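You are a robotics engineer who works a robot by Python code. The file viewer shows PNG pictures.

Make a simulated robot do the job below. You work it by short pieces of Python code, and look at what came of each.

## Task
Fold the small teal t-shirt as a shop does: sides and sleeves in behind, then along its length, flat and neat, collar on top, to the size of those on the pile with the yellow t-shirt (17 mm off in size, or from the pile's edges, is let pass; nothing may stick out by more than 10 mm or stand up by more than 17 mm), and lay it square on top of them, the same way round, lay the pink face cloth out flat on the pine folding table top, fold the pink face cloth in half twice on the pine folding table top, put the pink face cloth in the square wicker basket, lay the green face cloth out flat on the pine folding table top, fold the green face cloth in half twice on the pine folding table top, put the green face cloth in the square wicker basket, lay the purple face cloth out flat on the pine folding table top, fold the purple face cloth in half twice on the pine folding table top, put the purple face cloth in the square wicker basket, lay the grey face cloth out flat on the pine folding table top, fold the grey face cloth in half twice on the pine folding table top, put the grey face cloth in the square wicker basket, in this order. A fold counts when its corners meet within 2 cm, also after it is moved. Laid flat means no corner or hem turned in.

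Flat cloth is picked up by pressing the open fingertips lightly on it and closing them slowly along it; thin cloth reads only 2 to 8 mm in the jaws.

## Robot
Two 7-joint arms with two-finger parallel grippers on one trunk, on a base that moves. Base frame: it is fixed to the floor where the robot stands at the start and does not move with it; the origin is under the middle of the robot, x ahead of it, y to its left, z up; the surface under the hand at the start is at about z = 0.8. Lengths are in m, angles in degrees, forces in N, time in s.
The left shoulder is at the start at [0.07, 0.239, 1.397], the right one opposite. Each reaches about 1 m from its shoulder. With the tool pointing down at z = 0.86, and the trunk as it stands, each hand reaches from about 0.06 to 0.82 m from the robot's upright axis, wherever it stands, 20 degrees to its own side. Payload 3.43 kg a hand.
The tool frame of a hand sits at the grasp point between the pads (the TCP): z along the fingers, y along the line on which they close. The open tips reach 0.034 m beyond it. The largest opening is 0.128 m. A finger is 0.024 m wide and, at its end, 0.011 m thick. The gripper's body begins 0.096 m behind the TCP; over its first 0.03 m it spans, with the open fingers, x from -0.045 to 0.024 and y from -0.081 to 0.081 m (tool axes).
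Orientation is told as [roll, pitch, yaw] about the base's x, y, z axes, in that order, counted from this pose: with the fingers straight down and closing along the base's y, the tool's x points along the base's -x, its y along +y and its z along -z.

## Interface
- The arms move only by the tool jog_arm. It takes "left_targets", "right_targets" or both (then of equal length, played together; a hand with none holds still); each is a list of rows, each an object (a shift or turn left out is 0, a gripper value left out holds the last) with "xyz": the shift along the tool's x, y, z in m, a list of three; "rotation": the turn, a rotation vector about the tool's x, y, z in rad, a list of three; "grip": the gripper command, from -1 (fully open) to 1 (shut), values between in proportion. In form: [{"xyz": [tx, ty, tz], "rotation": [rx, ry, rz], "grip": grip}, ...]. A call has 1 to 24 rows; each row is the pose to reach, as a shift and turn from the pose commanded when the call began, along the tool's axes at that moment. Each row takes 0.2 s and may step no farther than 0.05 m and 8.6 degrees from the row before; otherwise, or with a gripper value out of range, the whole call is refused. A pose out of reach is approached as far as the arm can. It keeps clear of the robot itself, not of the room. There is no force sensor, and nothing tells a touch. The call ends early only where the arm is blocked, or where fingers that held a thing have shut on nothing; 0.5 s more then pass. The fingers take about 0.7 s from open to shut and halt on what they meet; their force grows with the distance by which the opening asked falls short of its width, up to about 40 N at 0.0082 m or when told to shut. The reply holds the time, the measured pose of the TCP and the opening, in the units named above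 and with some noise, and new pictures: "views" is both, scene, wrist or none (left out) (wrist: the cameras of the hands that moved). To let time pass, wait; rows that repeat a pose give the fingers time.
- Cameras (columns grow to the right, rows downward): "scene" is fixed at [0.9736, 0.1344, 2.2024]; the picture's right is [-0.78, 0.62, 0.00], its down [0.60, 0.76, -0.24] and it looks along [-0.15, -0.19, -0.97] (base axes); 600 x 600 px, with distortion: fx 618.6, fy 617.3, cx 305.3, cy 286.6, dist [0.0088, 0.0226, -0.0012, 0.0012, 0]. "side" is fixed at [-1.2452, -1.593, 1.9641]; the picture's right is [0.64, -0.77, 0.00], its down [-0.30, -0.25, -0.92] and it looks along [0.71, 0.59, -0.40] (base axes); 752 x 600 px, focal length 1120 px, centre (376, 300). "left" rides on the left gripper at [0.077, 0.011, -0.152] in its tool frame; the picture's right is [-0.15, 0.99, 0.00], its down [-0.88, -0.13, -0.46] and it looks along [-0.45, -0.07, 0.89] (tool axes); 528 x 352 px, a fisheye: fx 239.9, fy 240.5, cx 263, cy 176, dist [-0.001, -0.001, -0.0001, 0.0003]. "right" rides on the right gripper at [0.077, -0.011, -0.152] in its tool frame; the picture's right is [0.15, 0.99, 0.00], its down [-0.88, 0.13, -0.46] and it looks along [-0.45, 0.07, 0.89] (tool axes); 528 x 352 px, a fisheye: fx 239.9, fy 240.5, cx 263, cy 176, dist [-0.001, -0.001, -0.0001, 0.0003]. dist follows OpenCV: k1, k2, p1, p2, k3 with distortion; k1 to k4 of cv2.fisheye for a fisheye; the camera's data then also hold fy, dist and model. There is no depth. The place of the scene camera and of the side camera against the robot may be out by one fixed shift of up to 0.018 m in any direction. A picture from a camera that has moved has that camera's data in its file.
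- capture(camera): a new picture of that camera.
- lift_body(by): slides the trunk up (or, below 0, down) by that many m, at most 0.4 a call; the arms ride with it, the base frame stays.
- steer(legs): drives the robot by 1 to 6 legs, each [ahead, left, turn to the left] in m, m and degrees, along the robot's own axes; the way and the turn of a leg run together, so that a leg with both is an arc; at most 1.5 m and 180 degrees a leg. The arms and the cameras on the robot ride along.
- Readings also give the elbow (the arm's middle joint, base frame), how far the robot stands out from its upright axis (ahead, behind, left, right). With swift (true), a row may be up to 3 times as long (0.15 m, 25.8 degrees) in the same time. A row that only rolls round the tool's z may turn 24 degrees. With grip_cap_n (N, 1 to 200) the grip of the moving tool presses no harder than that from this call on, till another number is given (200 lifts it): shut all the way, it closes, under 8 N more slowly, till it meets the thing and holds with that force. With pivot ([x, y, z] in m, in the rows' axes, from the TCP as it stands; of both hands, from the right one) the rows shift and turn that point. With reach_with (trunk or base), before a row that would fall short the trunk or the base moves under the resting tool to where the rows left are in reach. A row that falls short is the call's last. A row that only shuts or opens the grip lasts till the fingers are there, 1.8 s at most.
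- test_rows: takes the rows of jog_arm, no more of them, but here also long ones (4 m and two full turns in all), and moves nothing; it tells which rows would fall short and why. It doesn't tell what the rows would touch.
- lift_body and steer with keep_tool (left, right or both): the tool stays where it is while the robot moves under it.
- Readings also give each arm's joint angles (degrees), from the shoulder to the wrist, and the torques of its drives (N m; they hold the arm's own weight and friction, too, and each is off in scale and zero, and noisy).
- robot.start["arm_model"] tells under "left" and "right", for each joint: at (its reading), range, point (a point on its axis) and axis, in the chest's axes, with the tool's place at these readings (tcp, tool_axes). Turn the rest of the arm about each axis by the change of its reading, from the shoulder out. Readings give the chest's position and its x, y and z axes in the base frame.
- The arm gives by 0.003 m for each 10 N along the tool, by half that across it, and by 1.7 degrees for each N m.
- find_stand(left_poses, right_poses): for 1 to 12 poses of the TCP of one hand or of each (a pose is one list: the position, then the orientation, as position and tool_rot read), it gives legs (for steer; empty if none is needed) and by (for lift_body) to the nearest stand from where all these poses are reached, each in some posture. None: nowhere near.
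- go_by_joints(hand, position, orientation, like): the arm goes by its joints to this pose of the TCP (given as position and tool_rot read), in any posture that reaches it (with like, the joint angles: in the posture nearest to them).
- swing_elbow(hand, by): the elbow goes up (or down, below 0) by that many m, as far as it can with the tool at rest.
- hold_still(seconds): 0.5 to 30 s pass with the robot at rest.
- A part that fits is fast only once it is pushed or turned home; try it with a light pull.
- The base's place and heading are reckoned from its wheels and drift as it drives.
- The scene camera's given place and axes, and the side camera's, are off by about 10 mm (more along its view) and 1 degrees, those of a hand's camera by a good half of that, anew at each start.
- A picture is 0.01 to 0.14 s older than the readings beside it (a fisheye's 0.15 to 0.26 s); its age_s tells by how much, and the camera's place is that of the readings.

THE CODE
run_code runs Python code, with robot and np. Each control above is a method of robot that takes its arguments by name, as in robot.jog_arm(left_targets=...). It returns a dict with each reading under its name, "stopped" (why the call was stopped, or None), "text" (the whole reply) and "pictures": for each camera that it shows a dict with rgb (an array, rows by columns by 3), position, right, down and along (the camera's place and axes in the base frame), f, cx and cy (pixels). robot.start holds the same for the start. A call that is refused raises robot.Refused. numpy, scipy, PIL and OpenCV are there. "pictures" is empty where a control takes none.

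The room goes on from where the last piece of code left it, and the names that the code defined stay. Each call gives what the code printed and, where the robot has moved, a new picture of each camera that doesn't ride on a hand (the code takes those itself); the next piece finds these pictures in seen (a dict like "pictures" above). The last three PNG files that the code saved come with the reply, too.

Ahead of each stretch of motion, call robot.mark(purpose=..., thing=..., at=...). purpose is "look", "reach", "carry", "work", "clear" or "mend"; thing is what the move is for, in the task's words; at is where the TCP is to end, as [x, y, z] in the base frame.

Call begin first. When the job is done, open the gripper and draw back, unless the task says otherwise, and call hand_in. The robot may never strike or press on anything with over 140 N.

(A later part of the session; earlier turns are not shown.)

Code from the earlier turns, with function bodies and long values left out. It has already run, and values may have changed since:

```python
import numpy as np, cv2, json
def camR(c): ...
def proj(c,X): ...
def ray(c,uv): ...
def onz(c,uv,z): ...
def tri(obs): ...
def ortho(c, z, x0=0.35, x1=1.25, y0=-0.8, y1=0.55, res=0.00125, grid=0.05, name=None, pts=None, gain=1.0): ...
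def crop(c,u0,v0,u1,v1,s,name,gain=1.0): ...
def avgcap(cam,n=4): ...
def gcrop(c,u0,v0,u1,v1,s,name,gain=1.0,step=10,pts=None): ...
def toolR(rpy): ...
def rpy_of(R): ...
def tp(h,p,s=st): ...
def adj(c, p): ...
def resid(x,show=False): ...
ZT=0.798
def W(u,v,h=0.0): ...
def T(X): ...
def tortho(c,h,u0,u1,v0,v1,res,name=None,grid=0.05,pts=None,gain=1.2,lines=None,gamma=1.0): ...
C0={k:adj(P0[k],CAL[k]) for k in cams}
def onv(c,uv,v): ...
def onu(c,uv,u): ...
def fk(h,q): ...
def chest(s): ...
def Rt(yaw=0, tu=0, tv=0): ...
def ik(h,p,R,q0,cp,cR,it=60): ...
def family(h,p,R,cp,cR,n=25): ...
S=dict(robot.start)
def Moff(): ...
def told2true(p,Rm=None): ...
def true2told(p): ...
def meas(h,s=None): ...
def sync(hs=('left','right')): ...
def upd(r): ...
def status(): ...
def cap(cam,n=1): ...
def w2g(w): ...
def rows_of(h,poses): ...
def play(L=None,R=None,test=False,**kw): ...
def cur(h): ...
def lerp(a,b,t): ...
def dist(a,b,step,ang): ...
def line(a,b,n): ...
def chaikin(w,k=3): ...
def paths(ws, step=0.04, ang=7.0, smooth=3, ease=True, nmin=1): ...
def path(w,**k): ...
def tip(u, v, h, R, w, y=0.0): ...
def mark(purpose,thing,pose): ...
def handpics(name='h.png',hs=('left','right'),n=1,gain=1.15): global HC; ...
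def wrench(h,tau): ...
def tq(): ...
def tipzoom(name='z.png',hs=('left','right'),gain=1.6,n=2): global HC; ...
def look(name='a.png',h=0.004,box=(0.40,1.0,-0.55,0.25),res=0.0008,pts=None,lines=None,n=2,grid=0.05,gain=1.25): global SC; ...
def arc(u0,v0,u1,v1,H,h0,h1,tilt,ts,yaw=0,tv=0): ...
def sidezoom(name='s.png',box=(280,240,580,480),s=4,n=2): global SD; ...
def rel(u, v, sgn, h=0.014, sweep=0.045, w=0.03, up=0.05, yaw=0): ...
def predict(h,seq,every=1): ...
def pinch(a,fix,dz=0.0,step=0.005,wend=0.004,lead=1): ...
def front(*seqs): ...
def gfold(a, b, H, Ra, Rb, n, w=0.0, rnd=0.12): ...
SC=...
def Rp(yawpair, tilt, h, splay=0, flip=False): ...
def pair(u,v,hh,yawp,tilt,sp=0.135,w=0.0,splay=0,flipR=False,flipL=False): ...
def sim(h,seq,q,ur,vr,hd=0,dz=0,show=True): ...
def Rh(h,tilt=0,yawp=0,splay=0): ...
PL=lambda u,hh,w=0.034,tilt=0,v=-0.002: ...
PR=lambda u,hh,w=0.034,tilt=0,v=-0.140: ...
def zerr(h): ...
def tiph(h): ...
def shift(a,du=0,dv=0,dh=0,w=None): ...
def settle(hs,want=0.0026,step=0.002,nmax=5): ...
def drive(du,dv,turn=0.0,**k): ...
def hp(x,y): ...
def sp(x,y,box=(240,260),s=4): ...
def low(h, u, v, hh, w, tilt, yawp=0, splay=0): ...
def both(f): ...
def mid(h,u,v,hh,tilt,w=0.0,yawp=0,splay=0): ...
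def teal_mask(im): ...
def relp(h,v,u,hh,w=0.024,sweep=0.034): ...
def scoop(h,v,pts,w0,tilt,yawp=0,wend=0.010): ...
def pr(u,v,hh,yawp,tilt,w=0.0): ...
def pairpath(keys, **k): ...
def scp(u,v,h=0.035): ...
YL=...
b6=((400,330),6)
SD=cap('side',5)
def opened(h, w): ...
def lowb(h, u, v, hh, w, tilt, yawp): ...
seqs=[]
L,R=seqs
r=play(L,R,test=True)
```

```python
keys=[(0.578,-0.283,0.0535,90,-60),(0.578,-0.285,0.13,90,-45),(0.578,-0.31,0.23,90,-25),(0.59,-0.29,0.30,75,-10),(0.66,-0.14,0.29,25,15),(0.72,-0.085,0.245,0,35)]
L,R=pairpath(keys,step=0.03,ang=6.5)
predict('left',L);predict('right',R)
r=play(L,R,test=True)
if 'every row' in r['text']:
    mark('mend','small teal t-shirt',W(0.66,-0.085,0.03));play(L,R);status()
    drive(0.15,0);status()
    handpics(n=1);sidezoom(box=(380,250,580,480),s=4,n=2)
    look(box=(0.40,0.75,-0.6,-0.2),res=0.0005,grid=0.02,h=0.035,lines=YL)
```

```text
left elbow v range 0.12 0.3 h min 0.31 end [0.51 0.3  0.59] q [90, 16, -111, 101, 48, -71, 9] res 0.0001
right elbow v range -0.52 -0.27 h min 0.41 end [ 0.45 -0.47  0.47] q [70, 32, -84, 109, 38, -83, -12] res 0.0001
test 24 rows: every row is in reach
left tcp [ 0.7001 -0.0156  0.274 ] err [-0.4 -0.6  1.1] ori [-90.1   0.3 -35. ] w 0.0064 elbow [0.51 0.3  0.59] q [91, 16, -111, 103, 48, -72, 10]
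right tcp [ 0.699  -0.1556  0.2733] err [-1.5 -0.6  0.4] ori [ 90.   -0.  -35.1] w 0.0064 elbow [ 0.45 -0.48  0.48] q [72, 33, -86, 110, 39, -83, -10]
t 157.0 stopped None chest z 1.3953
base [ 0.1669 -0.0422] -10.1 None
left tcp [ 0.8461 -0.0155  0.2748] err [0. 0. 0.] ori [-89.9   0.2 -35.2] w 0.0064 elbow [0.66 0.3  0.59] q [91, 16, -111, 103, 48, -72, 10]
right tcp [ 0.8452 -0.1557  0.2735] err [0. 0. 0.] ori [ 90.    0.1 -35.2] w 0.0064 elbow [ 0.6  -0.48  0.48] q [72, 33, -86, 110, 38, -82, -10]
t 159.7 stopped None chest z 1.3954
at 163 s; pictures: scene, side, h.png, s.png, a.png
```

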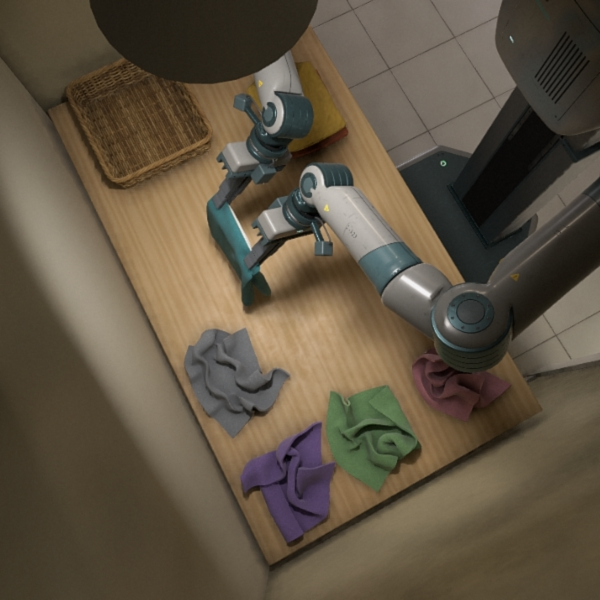

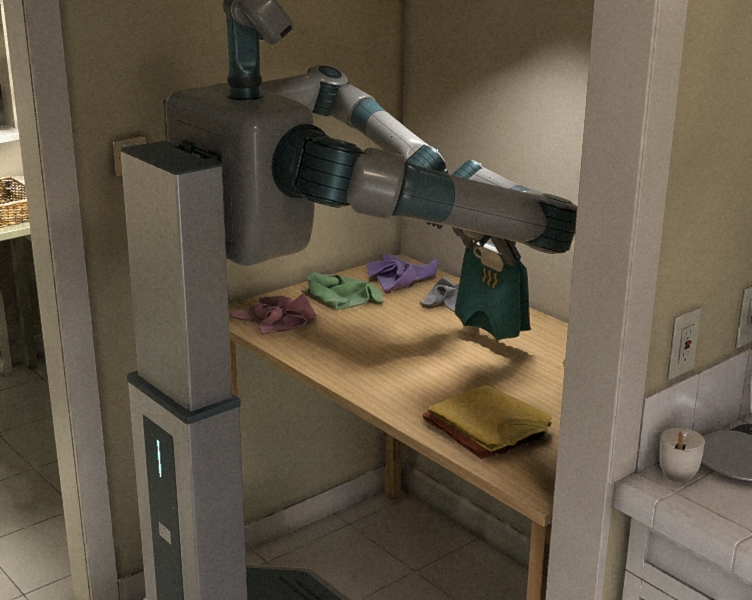

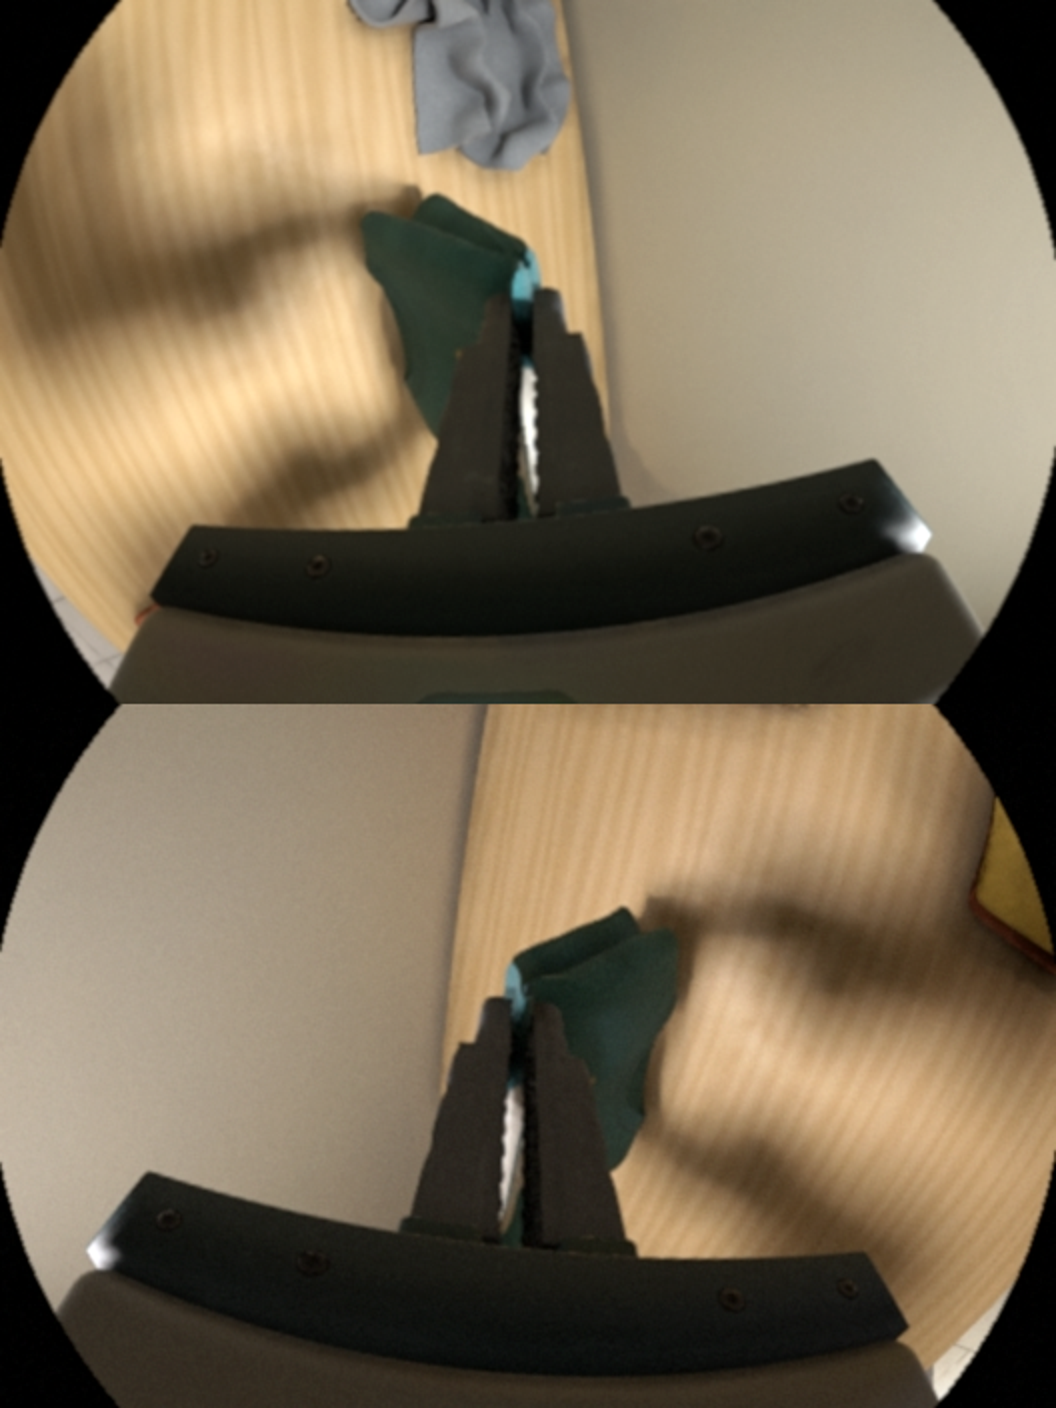

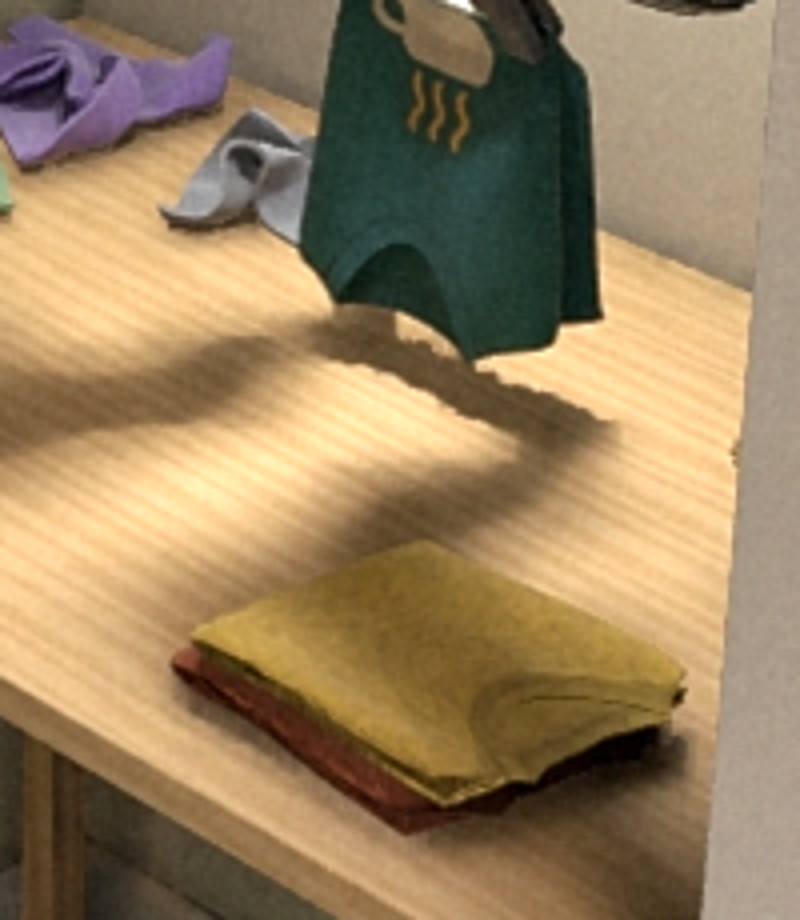

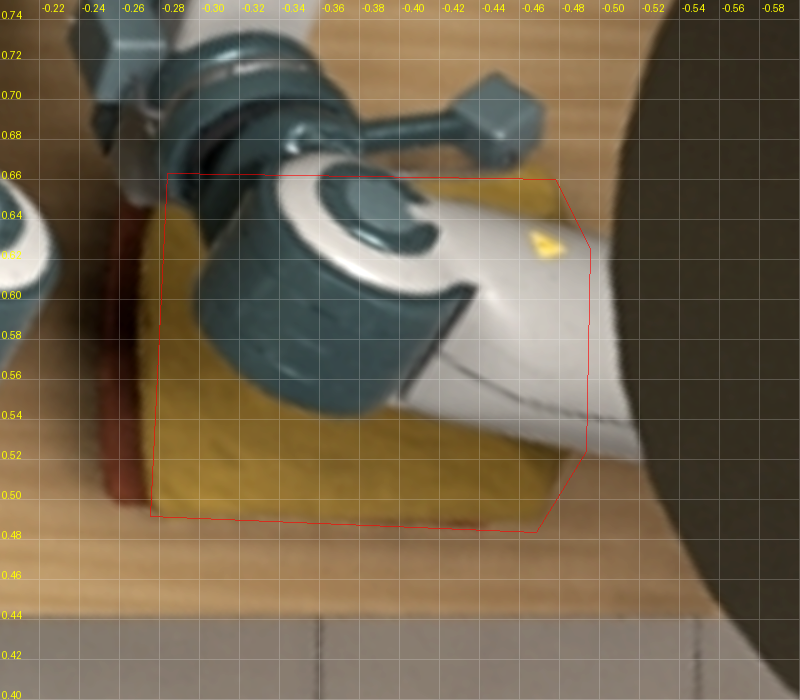

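```python
keys=[(0.865,-0.0855,0.246,0,35),(0.905,-0.095,0.222,0,38),(0.885,-0.095,0.203,0,38),(0.81,-0.09,0.165,0,40),(0.735,-0.085,0.10,0,43),(0.685,-0.085,0.045,0,46),(0.660,-0.085,0.016,0,48)]
L,R=pairpath(keys,step=0.022,ang=5)
for h,s in(('left',L),('right',R)):
    p,R_,_=s[-1];sg=-1 if R_[2,1]>0 else 1
    a=(p-R_[:,1]*sg*(0.034-0.0065)/2,R_,0.034)
    s+=[(lerp(s[-1],a,0.5)[0],R_,0.0),(a[0],R_,0.02),a]+line(a,shift(a,-0.04,0,0.002),3)+line(shift(a,-0.04,0,0.002),shift(a,-0.04,0,0.05),2)
r=play(L,R,test=True)
if 'every row' in r['text']:
    mark('mend','small teal t-shirt',W(0.66,-0.085,0.03));play(L,R);status()
    handpics(n=1);sidezoom(box=(340,280,580,480),s=5,n=2)
    look(box=(0.55,0.95,-0.3,0.12),res=0.0005,grid=0.02,h=0.015)
```

```text
test 26 rows: every row is in reach
left tcp [ 0.6049 -0.0151  0.0977] err [ 1.  -0.1 -1.3] ori [-89.9  -0.  -47.9] w 0.0339 elbow [0.59 0.26 0.36] q [60, 11, -126, 120, 3, -104, 36]
right tcp [ 0.6049 -0.1545  0.0986] err [ 0.9  0.5 -0.4] ori [ 90.2   0.1 -48. ] w 0.0345 elbow [ 0.48 -0.48  0.31] q [40, 34, -104, 127, -15, -96, 11]
t 170.4 stopped None chest z 1.3953
at 170 s; pictures: scene, side, h.png, s.png, a.png
```

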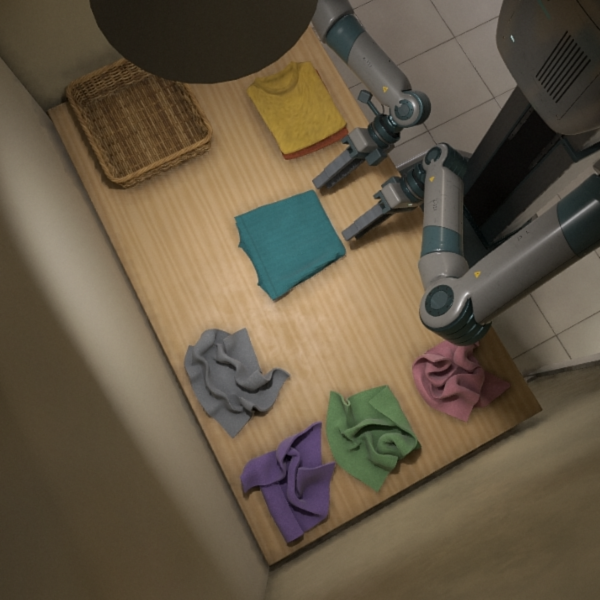

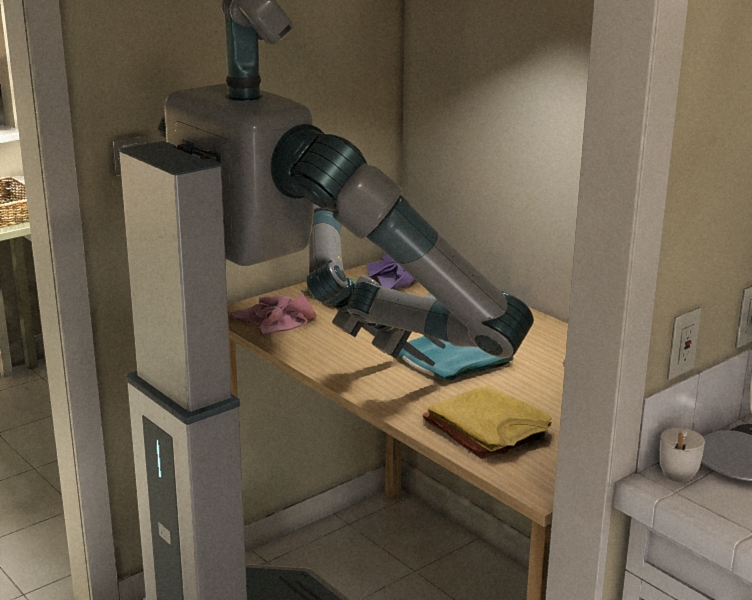

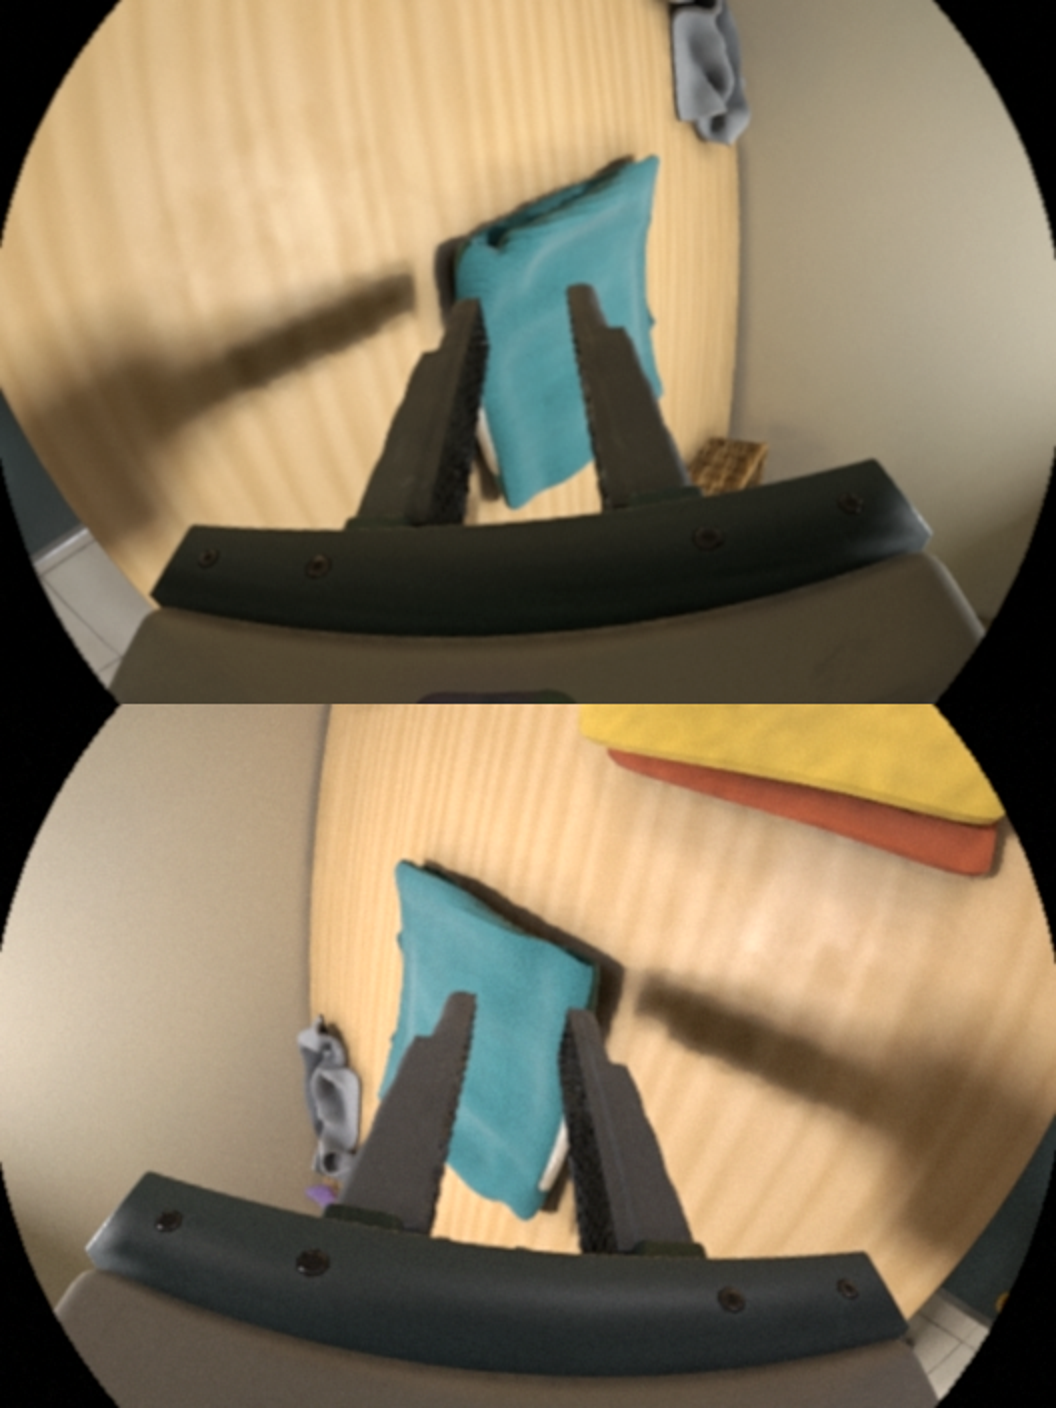

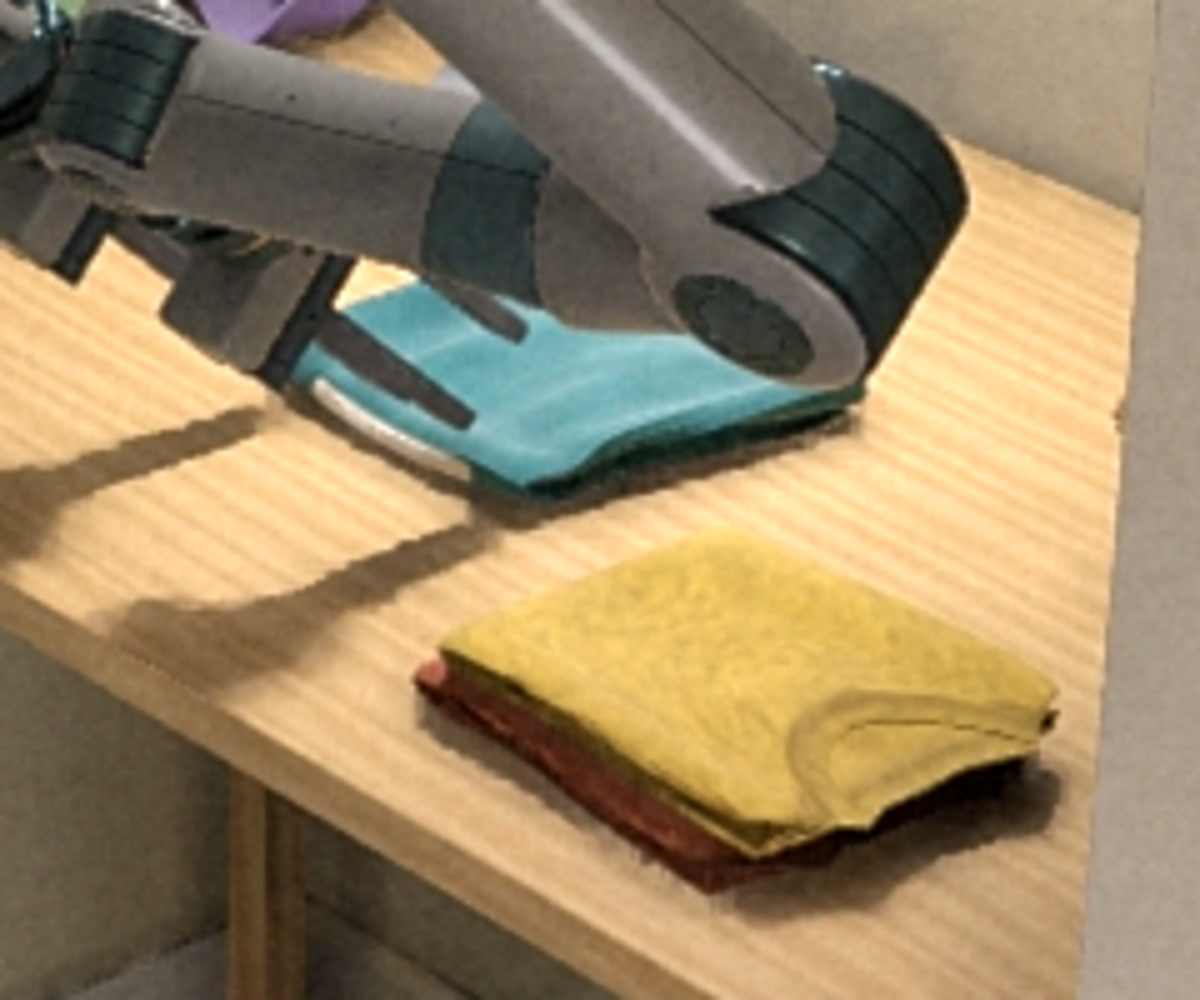

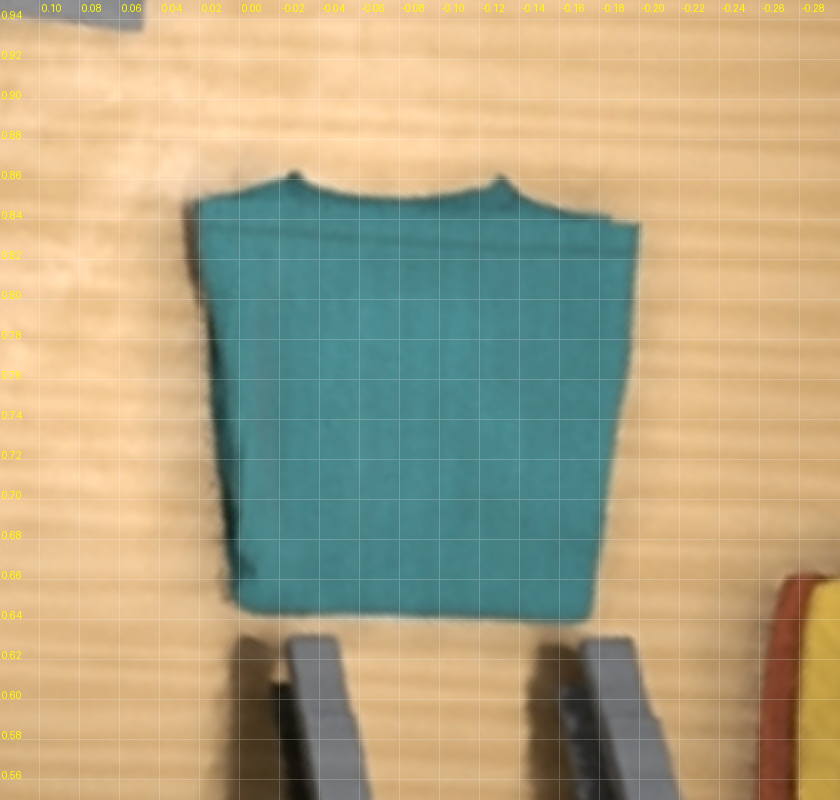

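```python
gl=mid('left',0.838,0.006,0.045,0,0.042);gr=mid('right',0.828,-0.184,0.045,0,0.042)
L,R=paths([[cur('left'),mid('left',0.76,-0.005,0.075,18,0.042),gl],[cur('right'),mid('right',0.75,-0.17,0.075,18,0.042),gr]])
r=play(L,R,test=True)
if 'every row' in r['text']:
    mark('mend','small teal t-shirt',gl);play(L,R);status();handpics(n=3);sidezoom(box=(380,300,560,420),s=7,n=3)
    tipzoom(gain=1.8,n=3)
```

```text
test 8 rows: every row is in reach
left tcp [0.8391 0.006  0.0782] err [ 1.1 -0.  -0.8] ori [-90.   -0.2   0.3] w 0.0412 elbow [0.64 0.25 0.46] q [72, 10, -106, 63, 82, -66, -33]
right tcp [ 0.8288 -0.1831  0.0789] err [ 0.8  0.9 -0.1] ori [90.2  0.2  0.2] w 0.0403 elbow [ 0.6  -0.42  0.41] q [62, 24, -86, 74, 68, -76, -38]
t 172.5 stopped None chest z 1.3958
at 172 s; pictures: scene, side, h.png, s.png, z.png
```

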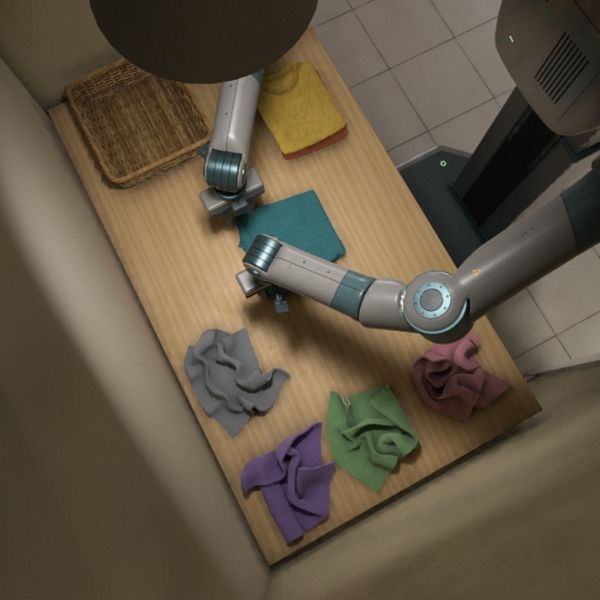

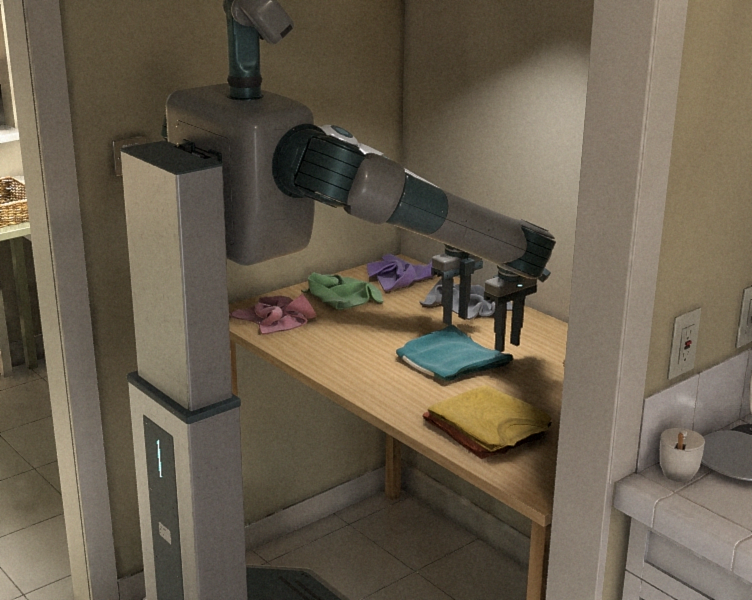

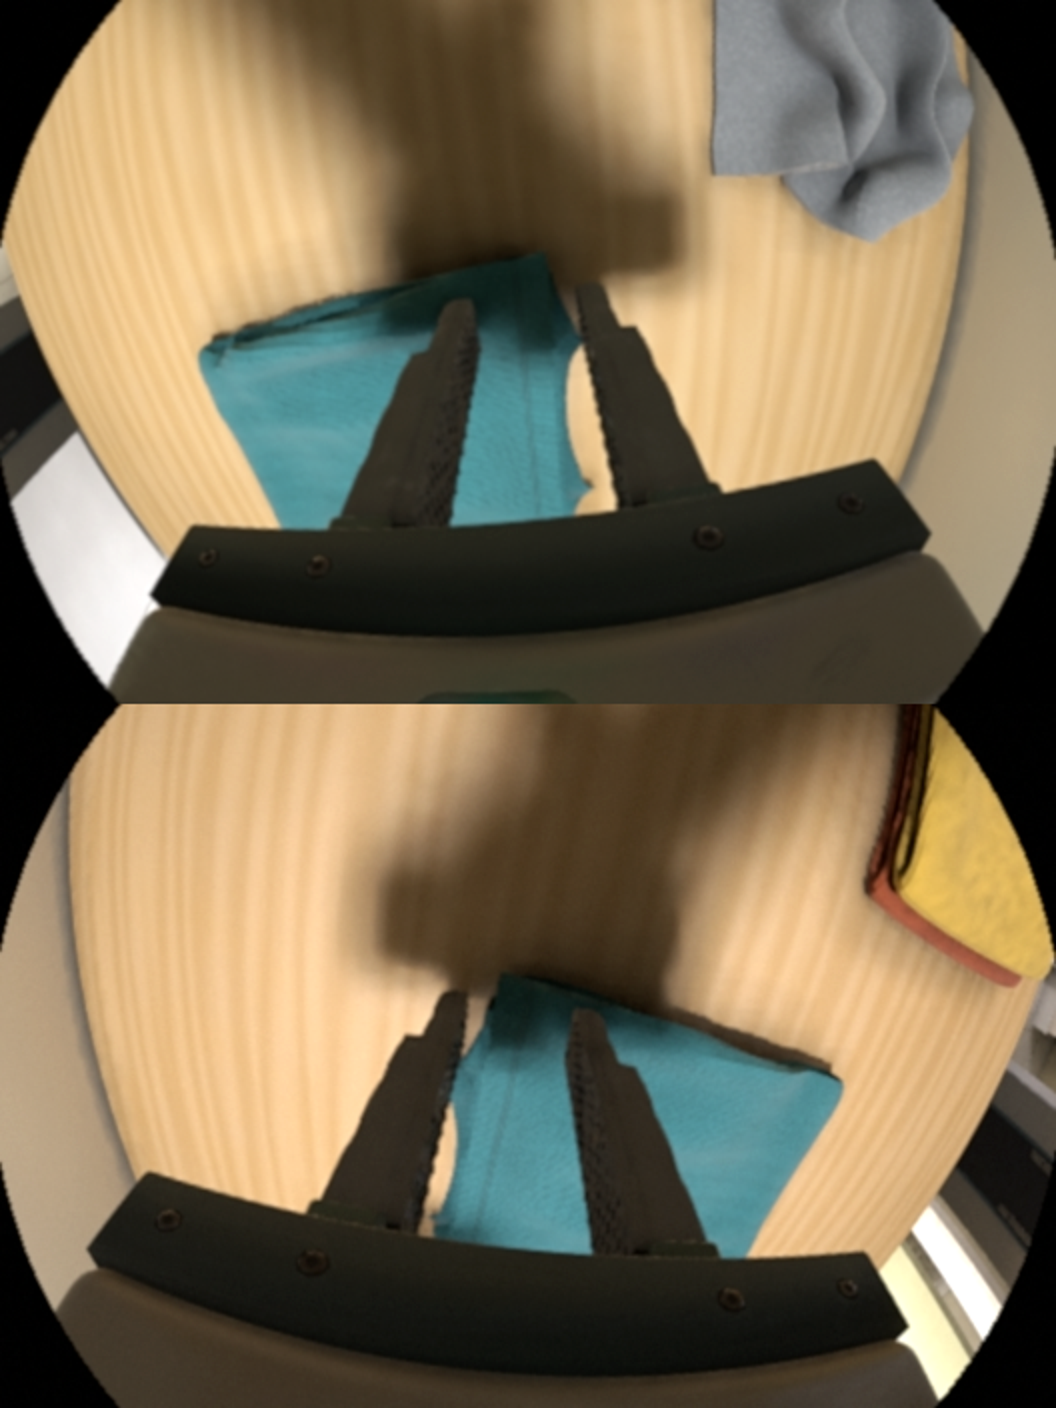

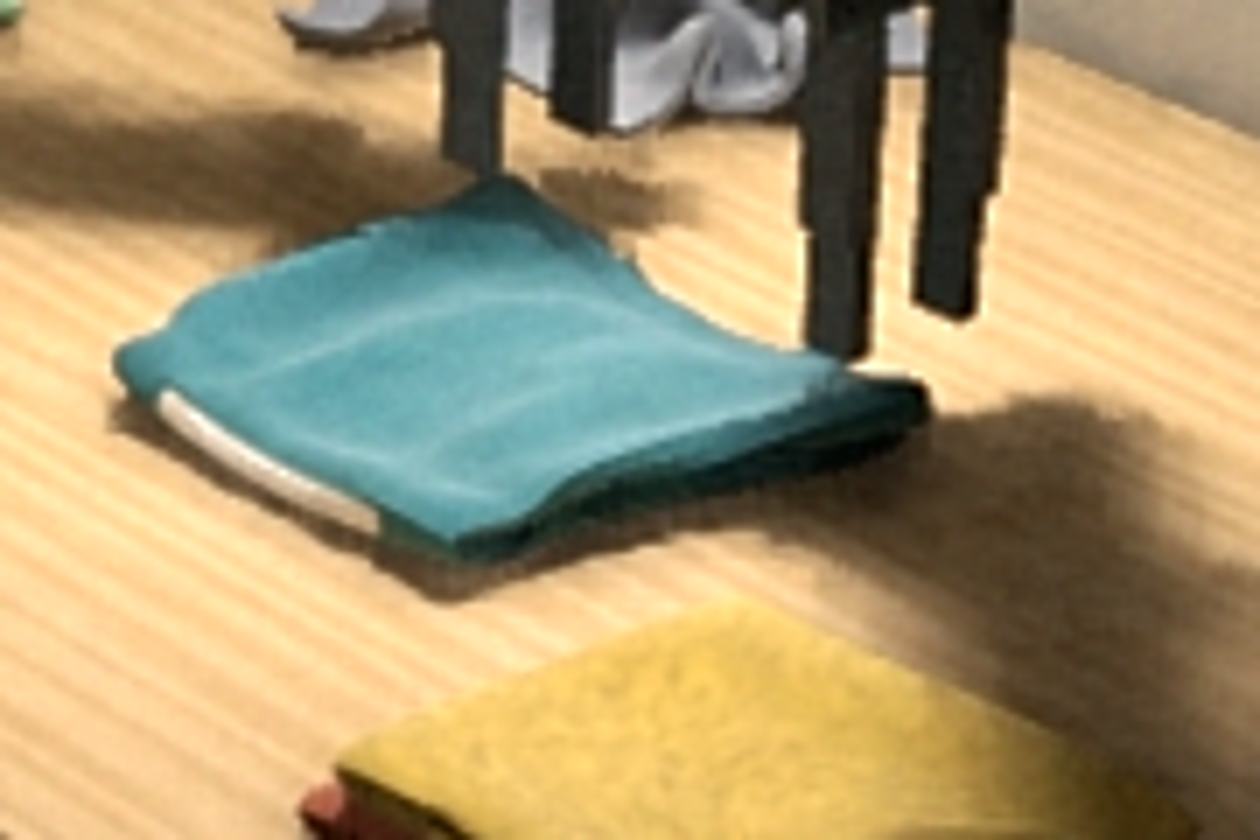

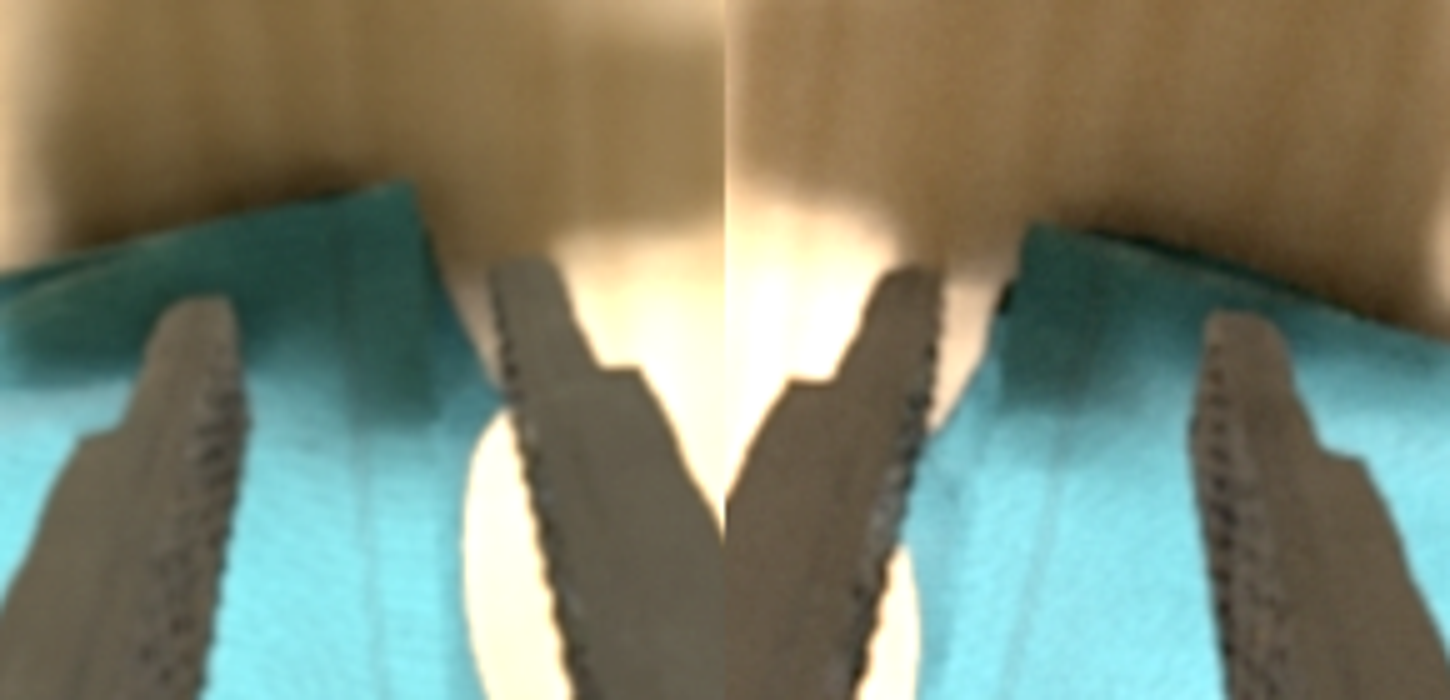

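```python
b7=((380,300),7)
for nm,o in {'hem L':[(HC['left'],hp(546,253)),(SD,sp(500,174,*b7)),(SC,scp(0.849,0.020,0.015))],
 'hem R':[(HC['right'],hp(501,973)),(SD,sp(918,380,*b7)),(SC,scp(0.838,-0.200,0.015))]}.items():
    X,e=tri(o);print(nm,T(X).round(4),np.round(e,4));X,e=tri(o[:2]);print(nm,T(X).round(4),np.round(e,4))
print(T(onz(HC['left'],[hp(713,175)],ZT+0.004)).round(4),T(onz(C0['scene'],[proj(C0['scene'],W(0.934,0.046,0))[0]],ZT+0.004)).round(4))
```

```text
hem L [0.8494 0.023  0.0214] [0.0015 0.0003 0.0017]
hem L [0.8499 0.0242 0.0209] [0.0002 0.0002]
hem R [ 0.8371 -0.1966  0.0246] [0.0024 0.0028 0.0016]
hem R [ 0.8357 -0.1974  0.0256] [0.0024 0.0024]
[[0.9334 0.049  0.004 ]] [[0.934  0.0467 0.004 ]]
at 172 s; pictures: none, as the robot has not moved
```

```python
dl=mid('left',0.838,0.009,0.0105,0,0.034);dr=mid('right',0.824,-0.184,0.0105,0,0.034)
L,R=front(pinch(dl,-1),pinch(dr,+1))
L=line(cur('left'),dl,3)+[dl]+L;R=line(cur('right'),dr,3)+[dr]+R
mark('mend','small teal t-shirt',L[-1]);play(L,R);status()
if min(S['left_width'],S['right_width'])>0.0015:
    play(line(cur('left'),shift(cur('left'),-0.04,0,0.045),3),line(cur('right'),shift(cur('right'),-0.035,0,0.045),3));status()
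handpics(n=1);sidezoom(box=(380,300,560,420),s=7,n=3)
```

```text
left tcp [0.824  0.0091 0.0439] err [ 1.   0.1 -0.6] ori [-89.9   0.2   0.1] w 0.0049 elbow [0.63 0.25 0.44] q [69, 9, -106, 62, 79, -64, -32]
right tcp [ 0.8105 -0.1836  0.0444] err [ 1.5  0.4 -0.1] ori [90.2  0.3  0.1] w 0.0049 elbow [ 0.59 -0.42  0.4 ] q [60, 24, -88, 74, 66, -72, -37]
t 179.9 stopped None chest z 1.3955
left tcp [0.7839 0.0095 0.0884] err [ 0.9  0.5 -1.1] ori [-90.1  -0.1   0.1] w 0.0049 elbow [0.64 0.28 0.47] q [74, 15, -107, 79, 77, -66, -21]
right tcp [ 0.7753 -0.1835  0.089 ] err [ 1.3  0.5 -0.5] ori [90.   0.  -0.2] w 0.0032 elbow [ 0.58 -0.45  0.41] q [61, 29, -87, 88, 65, -78, -29]
t 181.2 stopped None chest z 1.3955
at 181 s; pictures: scene, side, h.png, s.png
```

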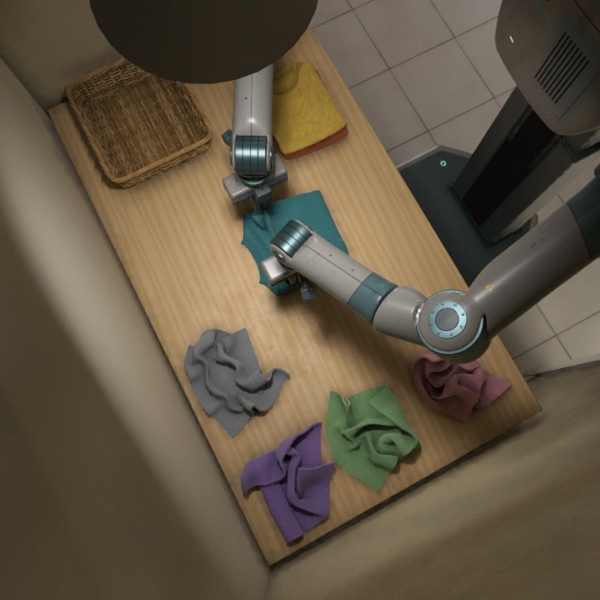

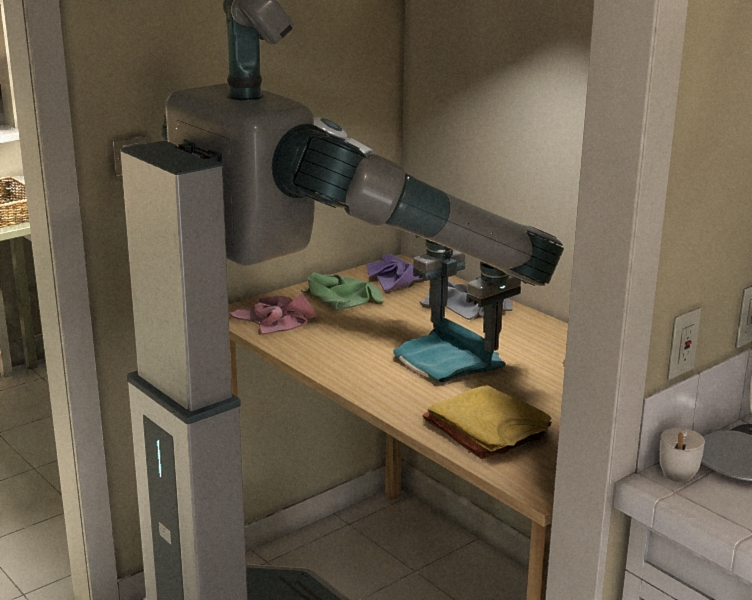

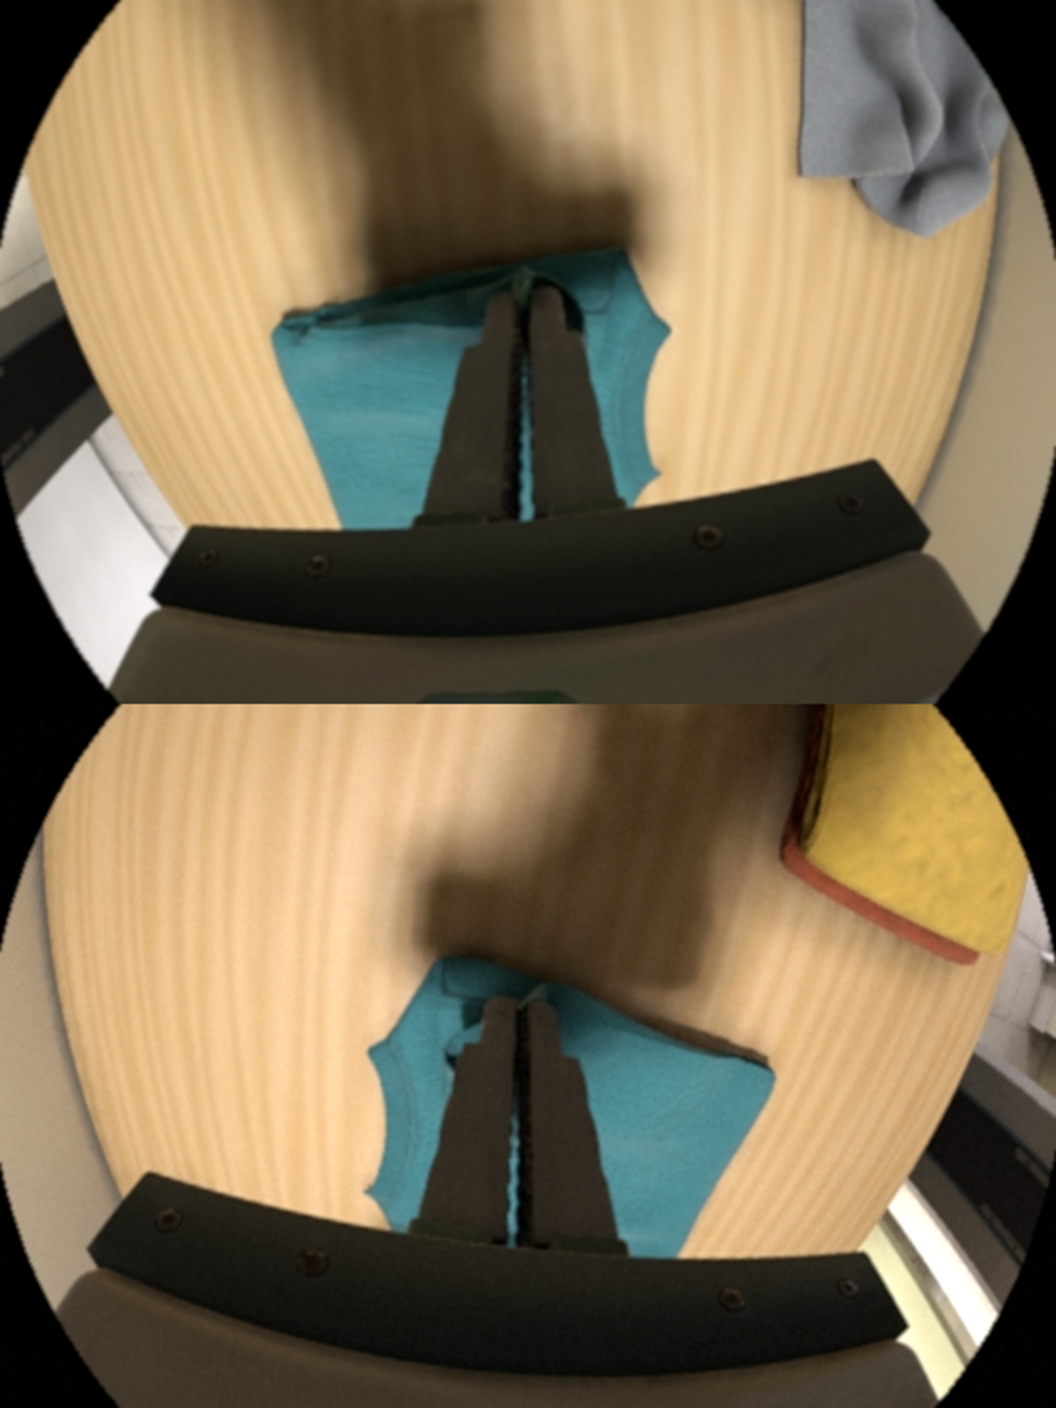

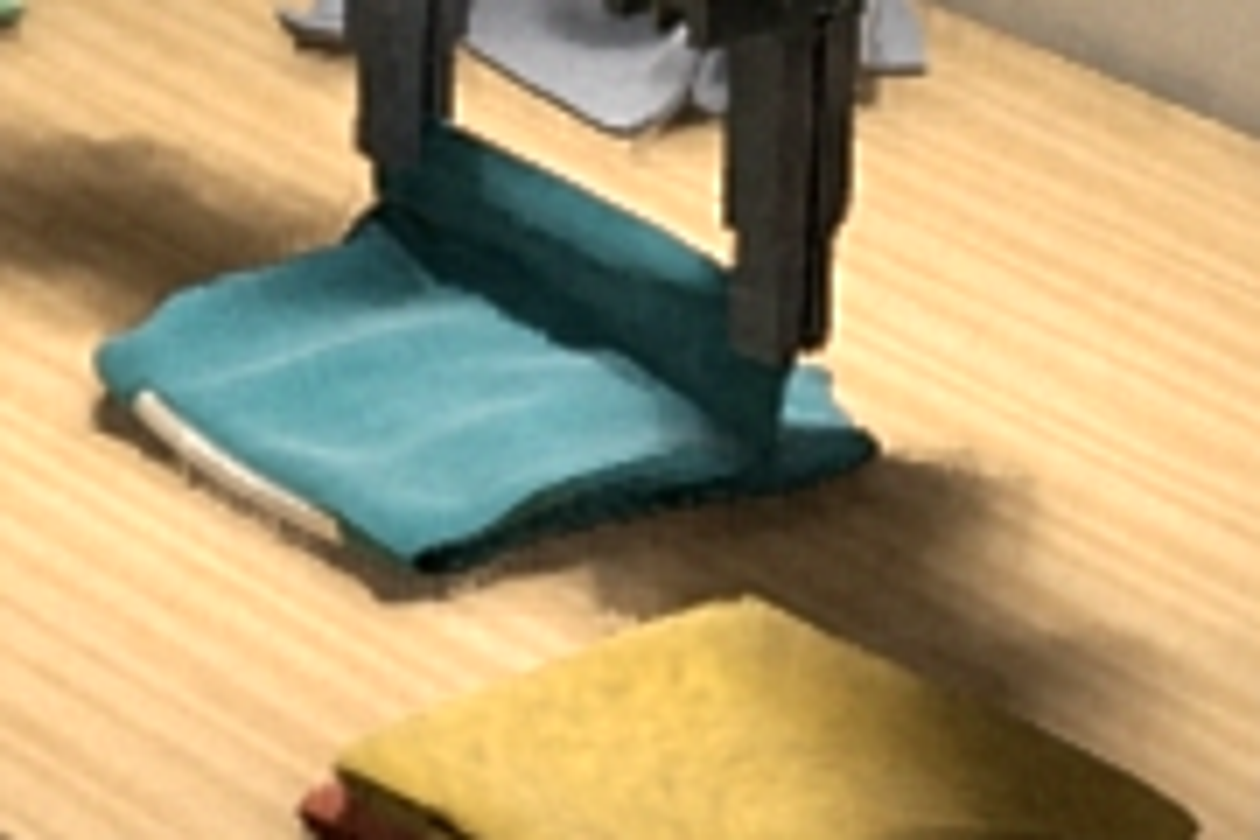

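```python
def unf(h,v,u0):
    w=[cur(h),mid(h,0.70,v,0.135,5),mid(h,0.63,v,0.185,8),mid(h,0.55,v,0.115,10),mid(h,0.445,v,0.016,12)]
    return w
L,R=paths([unf('left',0.009,0),unf('right',-0.184,0)],step=0.028)
for h,v,s in(('left',0.009,L),('right',-0.184,R)):
    far=lambda u,hh,w,t:tip(u,v,hh,Rh(h,t),w,y=(1 if h=='left' else -1)*w/2)
    a=far(0.447,0.014,0.026,0);b=far(0.412,0.012,0.026,0);c=far(0.41,0.06,0.026,-5)
    s+=line(s[-1],a,3)+line(a,b,3)+line(b,c,2)
r=play(L,R,test=True)
if 'every row' in r['text']:
    mark('mend','small teal t-shirt',L[-1]);play(L,R);status()
    handpics(n=2);sidezoom(box=(300,290,540,450),s=5,n=3)
    look(box=(0.38,0.90,-0.3,0.12),res=0.0005,grid=0.02,h=0.008)
```

```text
test 25 rows: every row is in reach
left tcp [0.4002 0.0095 0.094 ] err [ 0.2  0.5 -1. ] ori [-89.8   0.1   4.9] w 0.0264 elbow [0.6  0.29 0.38] q [61, 15, -120, 133, 49, -82, 36]
right tcp [ 0.4003 -0.1837  0.0955] err [0.3 0.3 0.5] ori [90.  -0.2  5. ] w 0.0264 elbow [ 0.48 -0.51  0.34] q [44, 38, -101, 140, 41, -93, 14]
t 187.9 stopped None chest z 1.3952
at 188 s; pictures: scene, side, h.png, s.png, a.png
```

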